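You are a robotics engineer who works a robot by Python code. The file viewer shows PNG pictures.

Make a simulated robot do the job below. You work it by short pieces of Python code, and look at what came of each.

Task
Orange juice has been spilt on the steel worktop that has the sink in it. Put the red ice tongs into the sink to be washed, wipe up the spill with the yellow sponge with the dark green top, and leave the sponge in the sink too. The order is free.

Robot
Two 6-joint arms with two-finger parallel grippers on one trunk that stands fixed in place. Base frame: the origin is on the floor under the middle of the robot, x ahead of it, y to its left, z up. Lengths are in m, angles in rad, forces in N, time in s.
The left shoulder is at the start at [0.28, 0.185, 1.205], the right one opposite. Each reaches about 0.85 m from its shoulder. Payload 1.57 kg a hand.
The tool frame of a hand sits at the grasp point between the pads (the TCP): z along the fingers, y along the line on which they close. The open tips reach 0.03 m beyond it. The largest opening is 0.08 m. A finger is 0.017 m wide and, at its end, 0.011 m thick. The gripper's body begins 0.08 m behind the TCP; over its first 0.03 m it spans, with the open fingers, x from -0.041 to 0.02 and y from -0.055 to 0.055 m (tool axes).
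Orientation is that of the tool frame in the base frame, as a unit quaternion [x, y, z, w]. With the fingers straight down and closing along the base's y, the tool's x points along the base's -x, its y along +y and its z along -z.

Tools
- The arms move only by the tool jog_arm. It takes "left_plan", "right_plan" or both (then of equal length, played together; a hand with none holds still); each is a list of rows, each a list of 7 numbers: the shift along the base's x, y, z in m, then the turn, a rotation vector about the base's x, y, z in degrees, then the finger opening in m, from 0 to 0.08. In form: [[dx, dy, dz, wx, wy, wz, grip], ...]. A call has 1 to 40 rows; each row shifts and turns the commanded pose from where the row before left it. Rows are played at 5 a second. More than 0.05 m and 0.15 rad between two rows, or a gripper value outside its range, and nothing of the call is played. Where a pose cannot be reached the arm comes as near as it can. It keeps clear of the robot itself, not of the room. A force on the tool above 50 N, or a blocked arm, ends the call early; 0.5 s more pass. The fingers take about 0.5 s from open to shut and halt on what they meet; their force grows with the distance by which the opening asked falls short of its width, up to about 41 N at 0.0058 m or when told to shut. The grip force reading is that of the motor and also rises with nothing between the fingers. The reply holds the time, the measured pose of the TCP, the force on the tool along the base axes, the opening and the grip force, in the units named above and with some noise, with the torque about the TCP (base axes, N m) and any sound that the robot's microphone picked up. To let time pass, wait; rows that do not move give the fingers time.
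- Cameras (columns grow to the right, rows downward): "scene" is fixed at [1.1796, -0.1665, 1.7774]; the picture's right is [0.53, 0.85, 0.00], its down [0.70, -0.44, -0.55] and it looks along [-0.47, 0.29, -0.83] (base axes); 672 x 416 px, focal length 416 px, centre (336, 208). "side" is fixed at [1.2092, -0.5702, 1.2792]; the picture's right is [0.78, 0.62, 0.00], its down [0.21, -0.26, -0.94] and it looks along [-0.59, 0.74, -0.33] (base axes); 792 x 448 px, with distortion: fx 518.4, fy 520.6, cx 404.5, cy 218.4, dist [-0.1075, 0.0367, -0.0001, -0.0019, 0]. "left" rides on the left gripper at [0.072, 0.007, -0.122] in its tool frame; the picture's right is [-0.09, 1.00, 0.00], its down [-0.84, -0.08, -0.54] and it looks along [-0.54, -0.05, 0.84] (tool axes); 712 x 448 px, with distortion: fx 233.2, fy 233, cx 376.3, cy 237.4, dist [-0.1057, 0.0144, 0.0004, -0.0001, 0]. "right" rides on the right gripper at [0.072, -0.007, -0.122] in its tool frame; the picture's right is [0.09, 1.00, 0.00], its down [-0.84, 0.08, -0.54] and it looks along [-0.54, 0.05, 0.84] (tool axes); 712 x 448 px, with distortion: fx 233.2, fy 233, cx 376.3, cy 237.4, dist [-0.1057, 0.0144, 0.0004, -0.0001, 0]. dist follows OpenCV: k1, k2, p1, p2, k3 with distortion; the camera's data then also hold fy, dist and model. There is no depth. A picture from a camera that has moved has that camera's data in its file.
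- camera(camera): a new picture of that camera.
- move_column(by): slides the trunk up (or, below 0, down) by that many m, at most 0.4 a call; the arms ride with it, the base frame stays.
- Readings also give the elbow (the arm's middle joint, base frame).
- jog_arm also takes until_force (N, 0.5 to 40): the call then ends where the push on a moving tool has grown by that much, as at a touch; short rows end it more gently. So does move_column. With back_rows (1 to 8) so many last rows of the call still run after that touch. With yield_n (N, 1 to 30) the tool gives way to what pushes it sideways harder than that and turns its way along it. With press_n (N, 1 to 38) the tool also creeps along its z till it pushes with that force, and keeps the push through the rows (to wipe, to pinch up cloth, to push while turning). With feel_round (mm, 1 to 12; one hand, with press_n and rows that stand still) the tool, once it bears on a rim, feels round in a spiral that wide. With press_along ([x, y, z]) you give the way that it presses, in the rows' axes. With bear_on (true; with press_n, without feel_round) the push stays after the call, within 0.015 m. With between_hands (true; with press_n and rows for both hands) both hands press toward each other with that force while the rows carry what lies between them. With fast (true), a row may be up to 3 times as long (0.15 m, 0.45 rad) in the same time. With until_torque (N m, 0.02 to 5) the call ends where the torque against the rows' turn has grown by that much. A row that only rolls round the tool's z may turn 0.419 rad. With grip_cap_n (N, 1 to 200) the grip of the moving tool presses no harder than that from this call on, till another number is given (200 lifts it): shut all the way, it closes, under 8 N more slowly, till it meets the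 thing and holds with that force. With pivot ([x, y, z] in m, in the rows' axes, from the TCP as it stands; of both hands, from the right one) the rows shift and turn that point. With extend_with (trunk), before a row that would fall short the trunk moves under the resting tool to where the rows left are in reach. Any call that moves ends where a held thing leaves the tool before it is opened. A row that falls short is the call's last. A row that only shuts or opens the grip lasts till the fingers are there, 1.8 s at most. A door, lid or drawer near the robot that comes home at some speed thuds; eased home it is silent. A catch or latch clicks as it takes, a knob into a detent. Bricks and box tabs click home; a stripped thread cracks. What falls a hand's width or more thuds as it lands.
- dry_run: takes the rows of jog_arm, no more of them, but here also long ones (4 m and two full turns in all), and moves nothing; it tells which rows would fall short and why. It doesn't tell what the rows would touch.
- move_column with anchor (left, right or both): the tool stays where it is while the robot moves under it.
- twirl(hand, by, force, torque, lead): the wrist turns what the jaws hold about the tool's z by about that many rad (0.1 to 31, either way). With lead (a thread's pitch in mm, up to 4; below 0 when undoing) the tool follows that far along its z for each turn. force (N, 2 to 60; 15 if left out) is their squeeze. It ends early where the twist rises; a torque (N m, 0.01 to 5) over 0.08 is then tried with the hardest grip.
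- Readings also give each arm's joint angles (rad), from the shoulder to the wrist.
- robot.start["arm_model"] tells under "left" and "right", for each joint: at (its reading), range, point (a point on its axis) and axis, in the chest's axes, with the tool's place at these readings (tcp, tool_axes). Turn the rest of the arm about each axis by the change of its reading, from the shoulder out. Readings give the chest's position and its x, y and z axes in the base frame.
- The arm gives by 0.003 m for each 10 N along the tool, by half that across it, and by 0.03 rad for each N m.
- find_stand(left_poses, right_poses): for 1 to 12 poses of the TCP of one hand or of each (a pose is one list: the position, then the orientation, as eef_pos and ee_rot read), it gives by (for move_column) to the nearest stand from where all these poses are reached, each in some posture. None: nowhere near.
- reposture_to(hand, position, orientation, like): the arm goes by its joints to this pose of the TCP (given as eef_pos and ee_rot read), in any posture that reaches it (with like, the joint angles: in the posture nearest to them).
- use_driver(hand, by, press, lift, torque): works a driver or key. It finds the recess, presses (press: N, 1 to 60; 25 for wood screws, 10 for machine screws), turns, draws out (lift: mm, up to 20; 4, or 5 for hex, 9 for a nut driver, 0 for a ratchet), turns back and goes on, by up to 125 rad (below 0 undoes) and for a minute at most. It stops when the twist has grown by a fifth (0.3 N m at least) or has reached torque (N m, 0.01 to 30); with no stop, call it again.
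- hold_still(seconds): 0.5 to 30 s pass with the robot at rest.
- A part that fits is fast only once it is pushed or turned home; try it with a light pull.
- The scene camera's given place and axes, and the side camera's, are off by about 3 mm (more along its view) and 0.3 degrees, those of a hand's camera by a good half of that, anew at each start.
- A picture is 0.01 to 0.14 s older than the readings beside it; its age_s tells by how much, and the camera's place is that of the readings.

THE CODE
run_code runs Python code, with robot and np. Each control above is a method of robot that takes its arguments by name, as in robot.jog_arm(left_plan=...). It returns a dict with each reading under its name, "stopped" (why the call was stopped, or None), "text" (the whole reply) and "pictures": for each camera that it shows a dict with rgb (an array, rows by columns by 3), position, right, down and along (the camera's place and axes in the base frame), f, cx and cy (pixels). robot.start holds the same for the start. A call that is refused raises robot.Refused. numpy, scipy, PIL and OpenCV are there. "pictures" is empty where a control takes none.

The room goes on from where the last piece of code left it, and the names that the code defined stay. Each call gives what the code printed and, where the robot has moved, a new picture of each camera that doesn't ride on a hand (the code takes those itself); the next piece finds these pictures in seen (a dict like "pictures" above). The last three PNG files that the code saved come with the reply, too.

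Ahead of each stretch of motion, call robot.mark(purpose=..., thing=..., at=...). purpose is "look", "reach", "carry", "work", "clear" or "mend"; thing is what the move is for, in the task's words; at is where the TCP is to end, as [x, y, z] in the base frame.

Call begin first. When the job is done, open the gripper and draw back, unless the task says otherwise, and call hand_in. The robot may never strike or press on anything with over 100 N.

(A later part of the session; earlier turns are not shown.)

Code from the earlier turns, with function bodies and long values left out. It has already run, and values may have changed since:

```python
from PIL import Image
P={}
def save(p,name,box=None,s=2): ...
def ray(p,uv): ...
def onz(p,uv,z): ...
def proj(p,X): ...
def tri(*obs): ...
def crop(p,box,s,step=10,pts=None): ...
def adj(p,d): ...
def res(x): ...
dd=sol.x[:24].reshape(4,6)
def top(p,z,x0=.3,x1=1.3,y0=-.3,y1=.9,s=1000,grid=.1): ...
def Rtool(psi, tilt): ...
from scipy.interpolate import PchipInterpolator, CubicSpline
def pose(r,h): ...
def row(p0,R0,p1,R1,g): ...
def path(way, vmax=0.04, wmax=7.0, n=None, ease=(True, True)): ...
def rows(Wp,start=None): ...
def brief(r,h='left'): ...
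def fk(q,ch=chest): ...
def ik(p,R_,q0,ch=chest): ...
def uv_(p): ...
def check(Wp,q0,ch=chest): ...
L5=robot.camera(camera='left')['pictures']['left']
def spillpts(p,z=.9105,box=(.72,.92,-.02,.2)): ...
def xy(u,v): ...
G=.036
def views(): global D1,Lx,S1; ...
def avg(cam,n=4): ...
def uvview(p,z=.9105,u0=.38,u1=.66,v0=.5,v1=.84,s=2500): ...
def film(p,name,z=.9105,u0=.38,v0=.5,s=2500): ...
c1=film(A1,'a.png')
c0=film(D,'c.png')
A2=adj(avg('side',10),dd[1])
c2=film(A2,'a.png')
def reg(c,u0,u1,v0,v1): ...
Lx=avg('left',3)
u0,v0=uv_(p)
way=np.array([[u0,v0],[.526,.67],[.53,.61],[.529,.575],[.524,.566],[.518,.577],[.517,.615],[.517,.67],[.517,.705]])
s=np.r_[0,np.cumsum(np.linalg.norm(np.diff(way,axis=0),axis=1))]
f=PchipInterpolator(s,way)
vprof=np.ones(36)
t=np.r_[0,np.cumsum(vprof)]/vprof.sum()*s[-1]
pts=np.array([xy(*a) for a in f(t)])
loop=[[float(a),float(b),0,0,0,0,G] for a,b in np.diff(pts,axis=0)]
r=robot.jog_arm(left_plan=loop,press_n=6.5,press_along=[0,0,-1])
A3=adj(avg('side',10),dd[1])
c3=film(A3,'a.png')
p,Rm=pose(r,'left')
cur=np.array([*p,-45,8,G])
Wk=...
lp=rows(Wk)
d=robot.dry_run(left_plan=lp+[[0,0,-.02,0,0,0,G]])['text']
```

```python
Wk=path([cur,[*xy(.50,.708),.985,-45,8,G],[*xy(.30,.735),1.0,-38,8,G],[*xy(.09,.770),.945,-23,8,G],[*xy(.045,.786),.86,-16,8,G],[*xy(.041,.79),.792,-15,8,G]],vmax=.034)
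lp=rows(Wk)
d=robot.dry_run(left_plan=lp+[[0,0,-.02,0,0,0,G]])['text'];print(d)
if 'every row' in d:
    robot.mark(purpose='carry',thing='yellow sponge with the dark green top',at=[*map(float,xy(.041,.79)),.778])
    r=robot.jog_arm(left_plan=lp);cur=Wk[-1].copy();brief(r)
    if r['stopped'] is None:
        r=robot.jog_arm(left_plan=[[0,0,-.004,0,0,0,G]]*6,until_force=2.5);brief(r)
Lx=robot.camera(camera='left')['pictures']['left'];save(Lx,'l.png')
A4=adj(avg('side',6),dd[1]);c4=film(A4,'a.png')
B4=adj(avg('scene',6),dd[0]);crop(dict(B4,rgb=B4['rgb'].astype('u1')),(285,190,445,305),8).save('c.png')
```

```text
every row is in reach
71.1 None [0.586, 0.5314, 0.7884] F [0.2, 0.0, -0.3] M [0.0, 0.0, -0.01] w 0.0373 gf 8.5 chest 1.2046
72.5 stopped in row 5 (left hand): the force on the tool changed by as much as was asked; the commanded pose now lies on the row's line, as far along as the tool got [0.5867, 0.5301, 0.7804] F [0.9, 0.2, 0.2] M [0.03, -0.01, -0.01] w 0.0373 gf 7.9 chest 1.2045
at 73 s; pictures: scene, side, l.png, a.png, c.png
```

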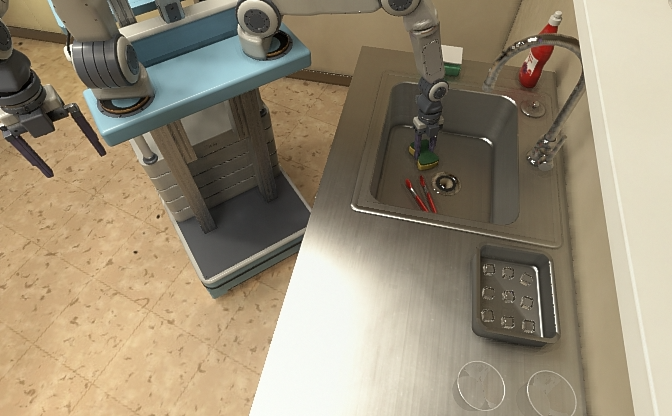

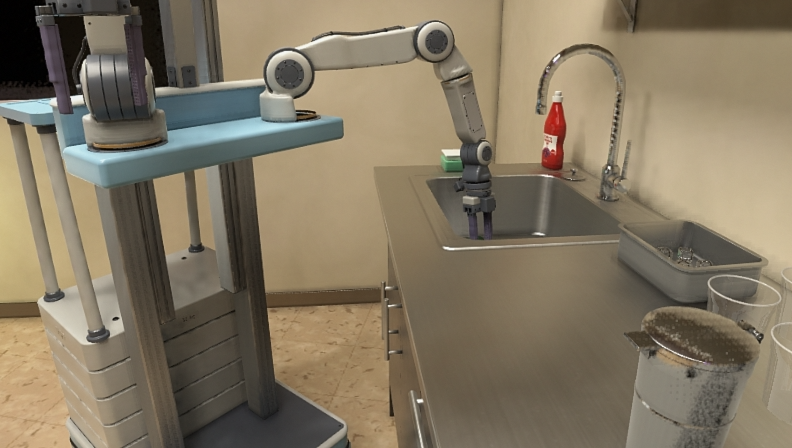

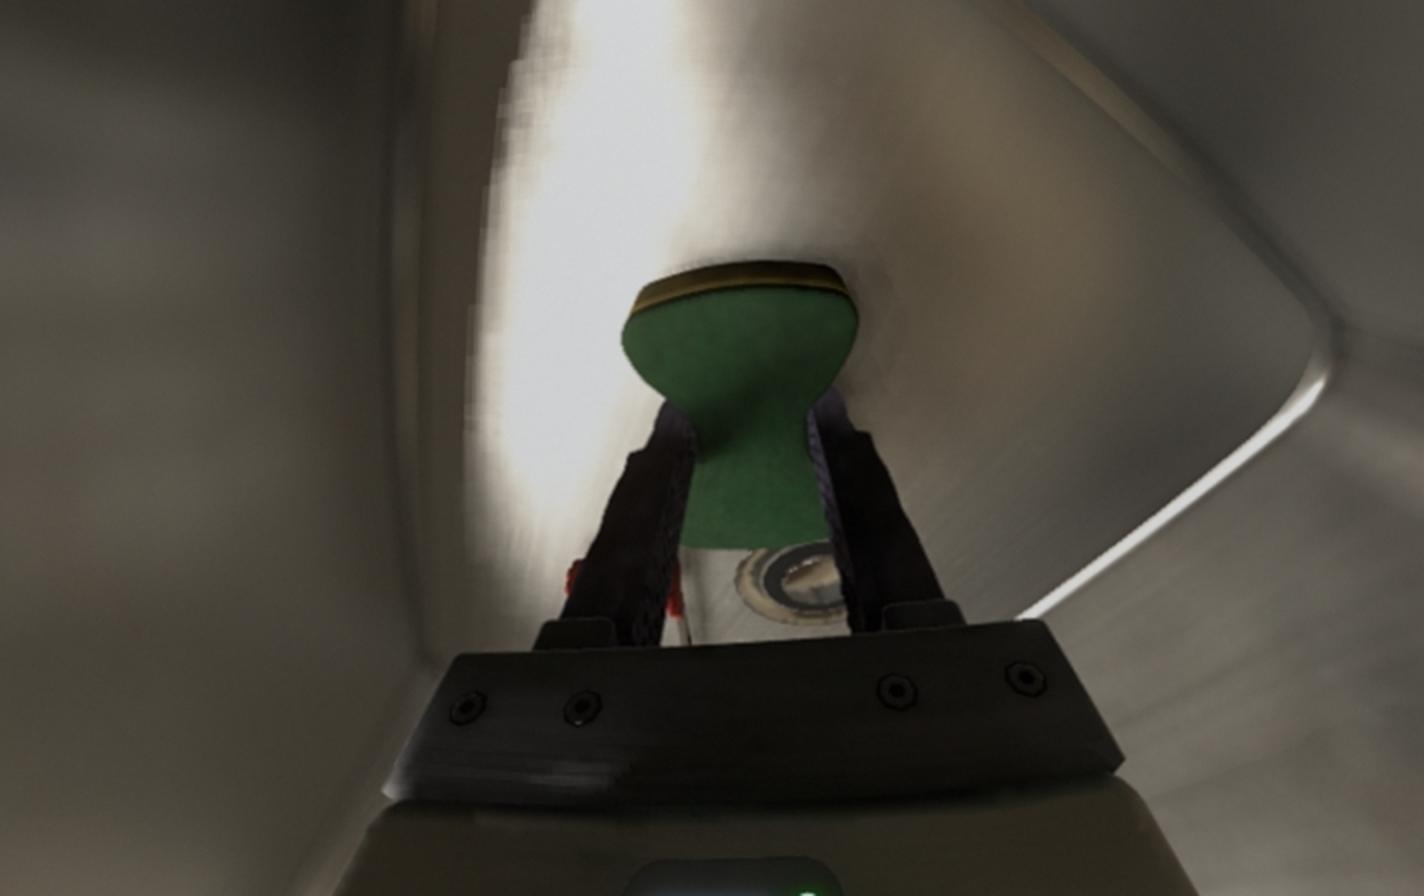

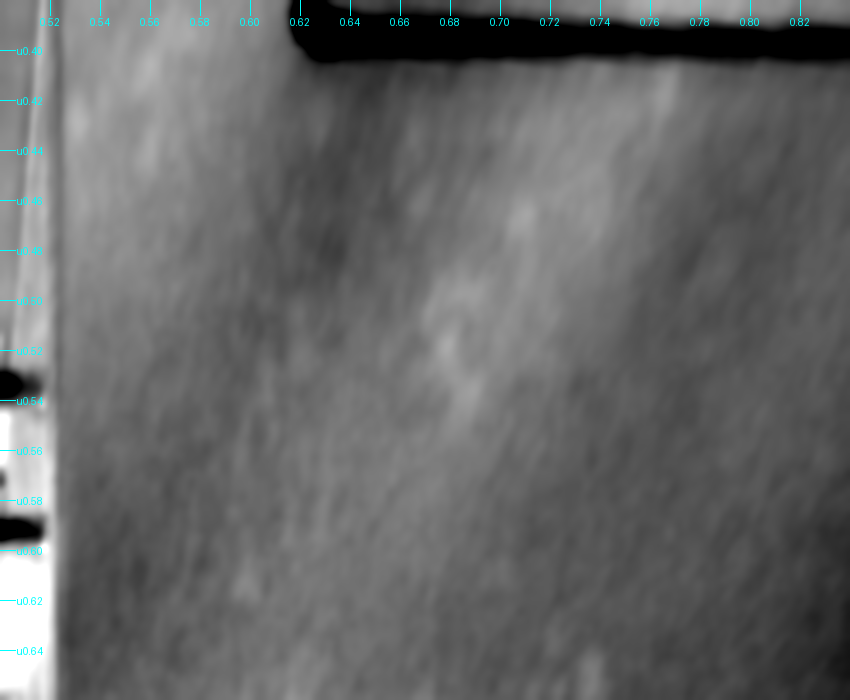

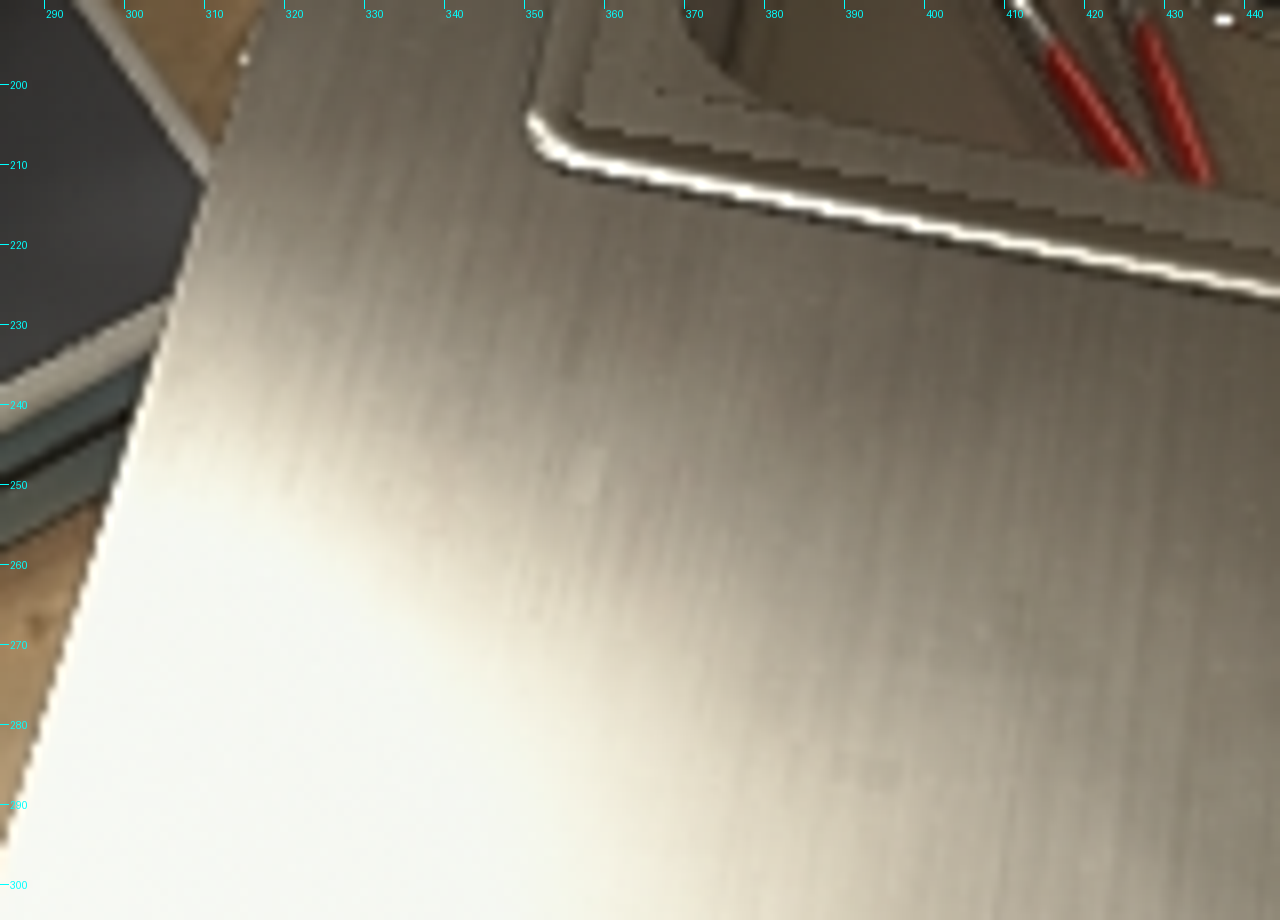

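```python
p,Rm=pose(r,'left');cur=np.array([*p,-15,8,.08])
Wo=path([cur,[p[0]-.002,p[1]-.002,.86,-15,8,.08],[.572,.505,.98,-15,8,.08],[.55,.43,1.08,-15,8,.08]],vmax=.04)
lp=[[0,0,0,0,0,0,w] for w in (.052,.068,.08,.08)]+rows(Wo)
d=robot.dry_run(left_plan=lp)['text'];print(d)
if 'every row' in d:
    robot.mark(purpose='clear',thing='yellow sponge with the dark green top',at=[.55,.43,1.08])
    r=robot.jog_arm(left_plan=lp);print(r['text'])
Lx=robot.camera(camera='left')['pictures']['left'];save(Lx,'l.png')
S2=robot.camera(camera='scene')['pictures']['scene'];save(S2,'s.png')
D2=robot.camera(camera='side')['pictures']['side']
Image.fromarray(np.clip(np.abs(D2['rgb'].astype(int)-P['side']['rgb'])*3,0,255).astype('u1')).save('d.png')
```

```text
every row is in reach
time: 76.6
left_eef_pos: [0.55, 0.4316, 1.0793]
left_ee_rot: [0.13, 0.989, -0.007, 0.072]
left_wrist_force: [-0.4, -0.7, -0.9]
left_moment: [0.0, -0.01, -0.01]
left_width: 0.0798
left_grip_force: 0.0
left_joint angles: [0.817, 0.319, 0.0, 2.138, 0.213, 0.623, -1.246]
left_elbow: [0.3721, 0.2855, 1.5042]
right_eef_pos: [0.528, -0.3088, 1.2296]
right_ee_rot: [0.001, 1.0, 0.0, 0.0]
right_wrist_force: [-0.3, -0.4, 0.4]
right_moment: [-0.02, 0.03, 0.01]
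right_width: 0.0801
right_grip_force: 0.0
right_joint angles: [0.464, -0.124, 0.0, 2.096, 0.0, 1.169, -0.463]
right_elbow: [0.2774, -0.1827, 1.5358]
left joints allow a turn about the tool's z of: [1.745, -4.189]
trunk travel left (down, up): [-0.8, 0.19]
chest position: [0.2785, 0.0012, 1.2046]
chest axes: [[1.0, 0.0, -0.0001], [0.0, 1.0, 0.0], [0.0001, 0.0, 1.0]]
at 77 s; pictures: scene, side, l.png, s.png, d.png
```

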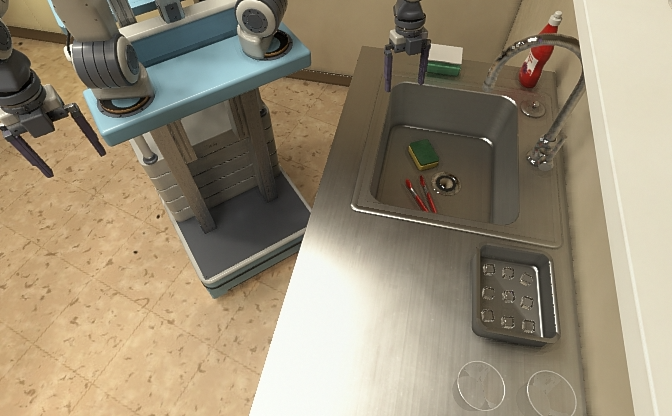

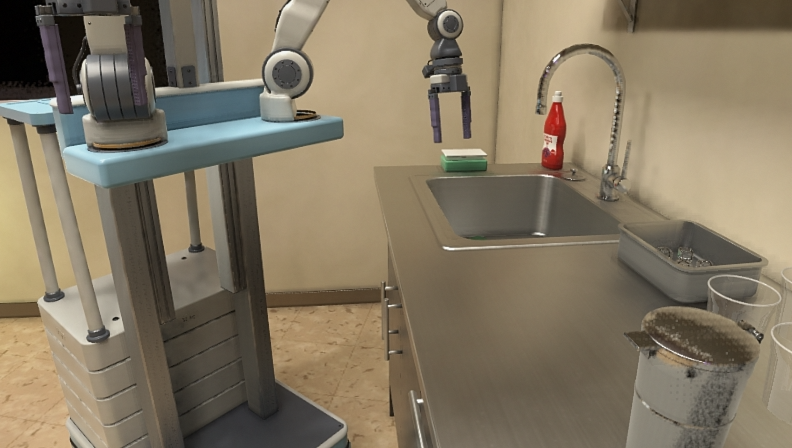

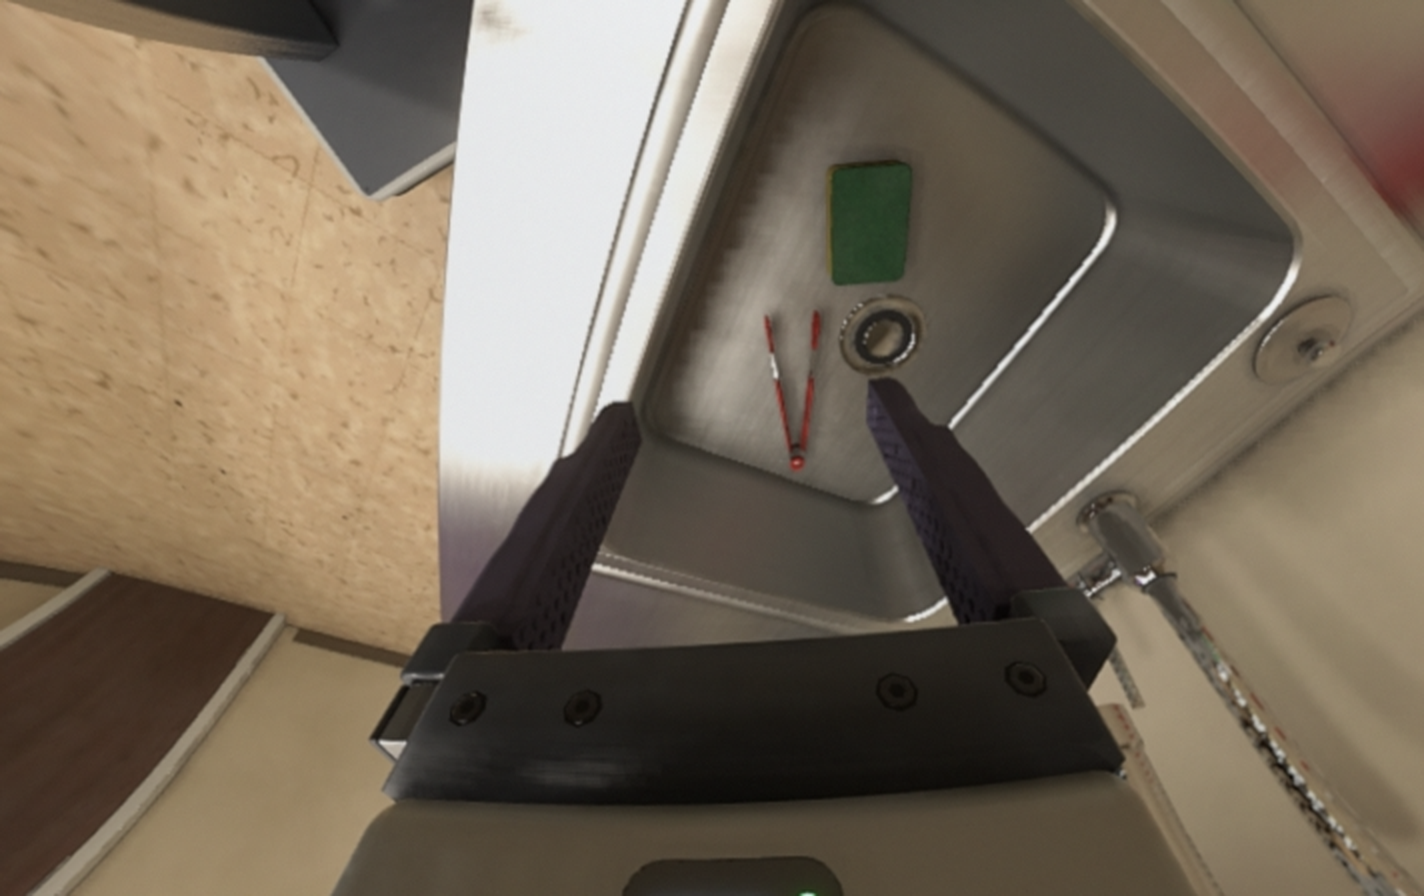

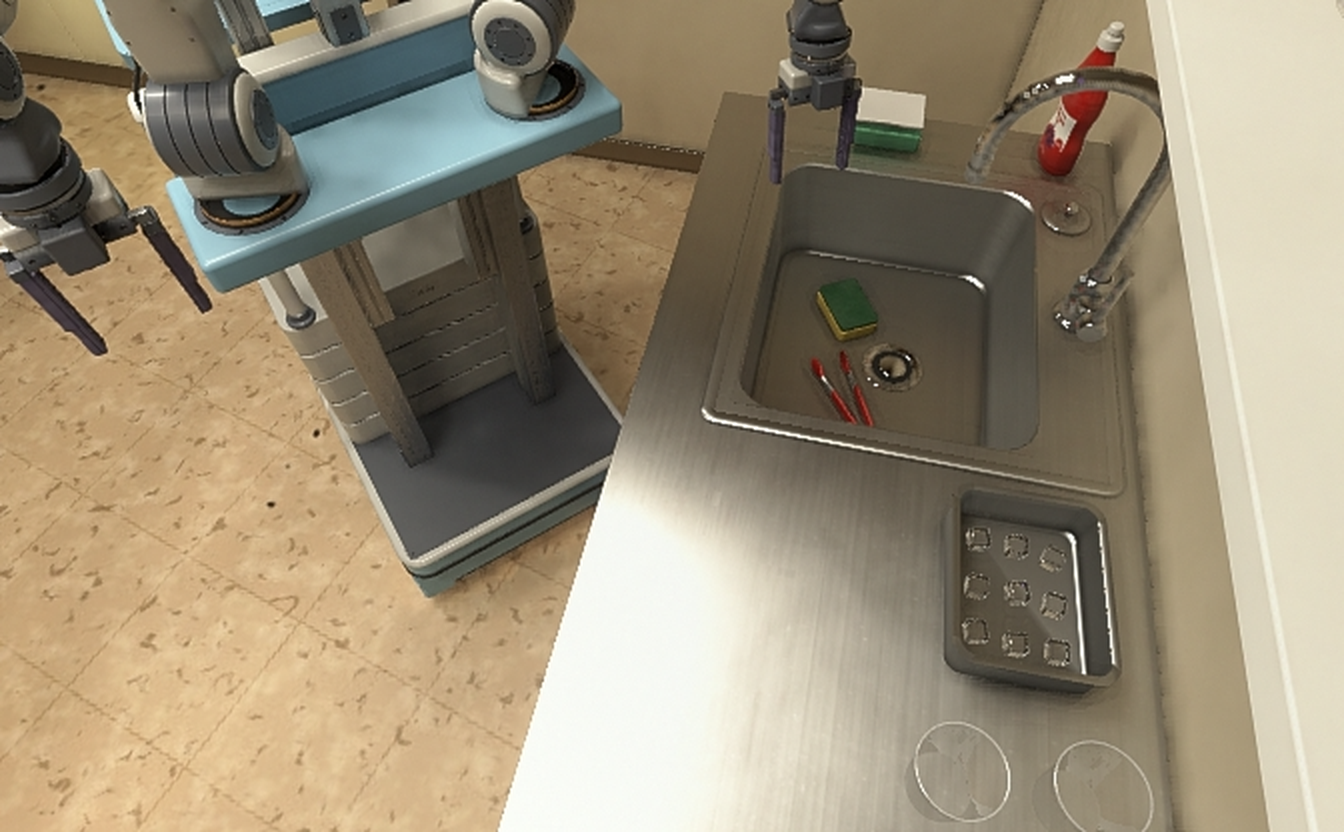

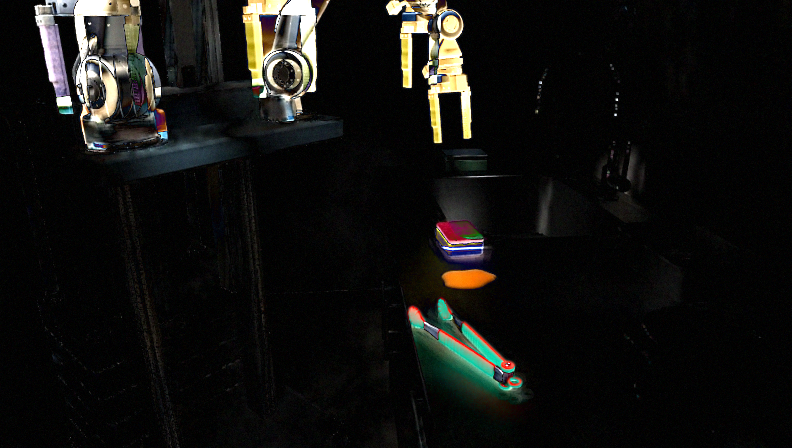

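Request:
hand_in()

```text
Handed in.
```

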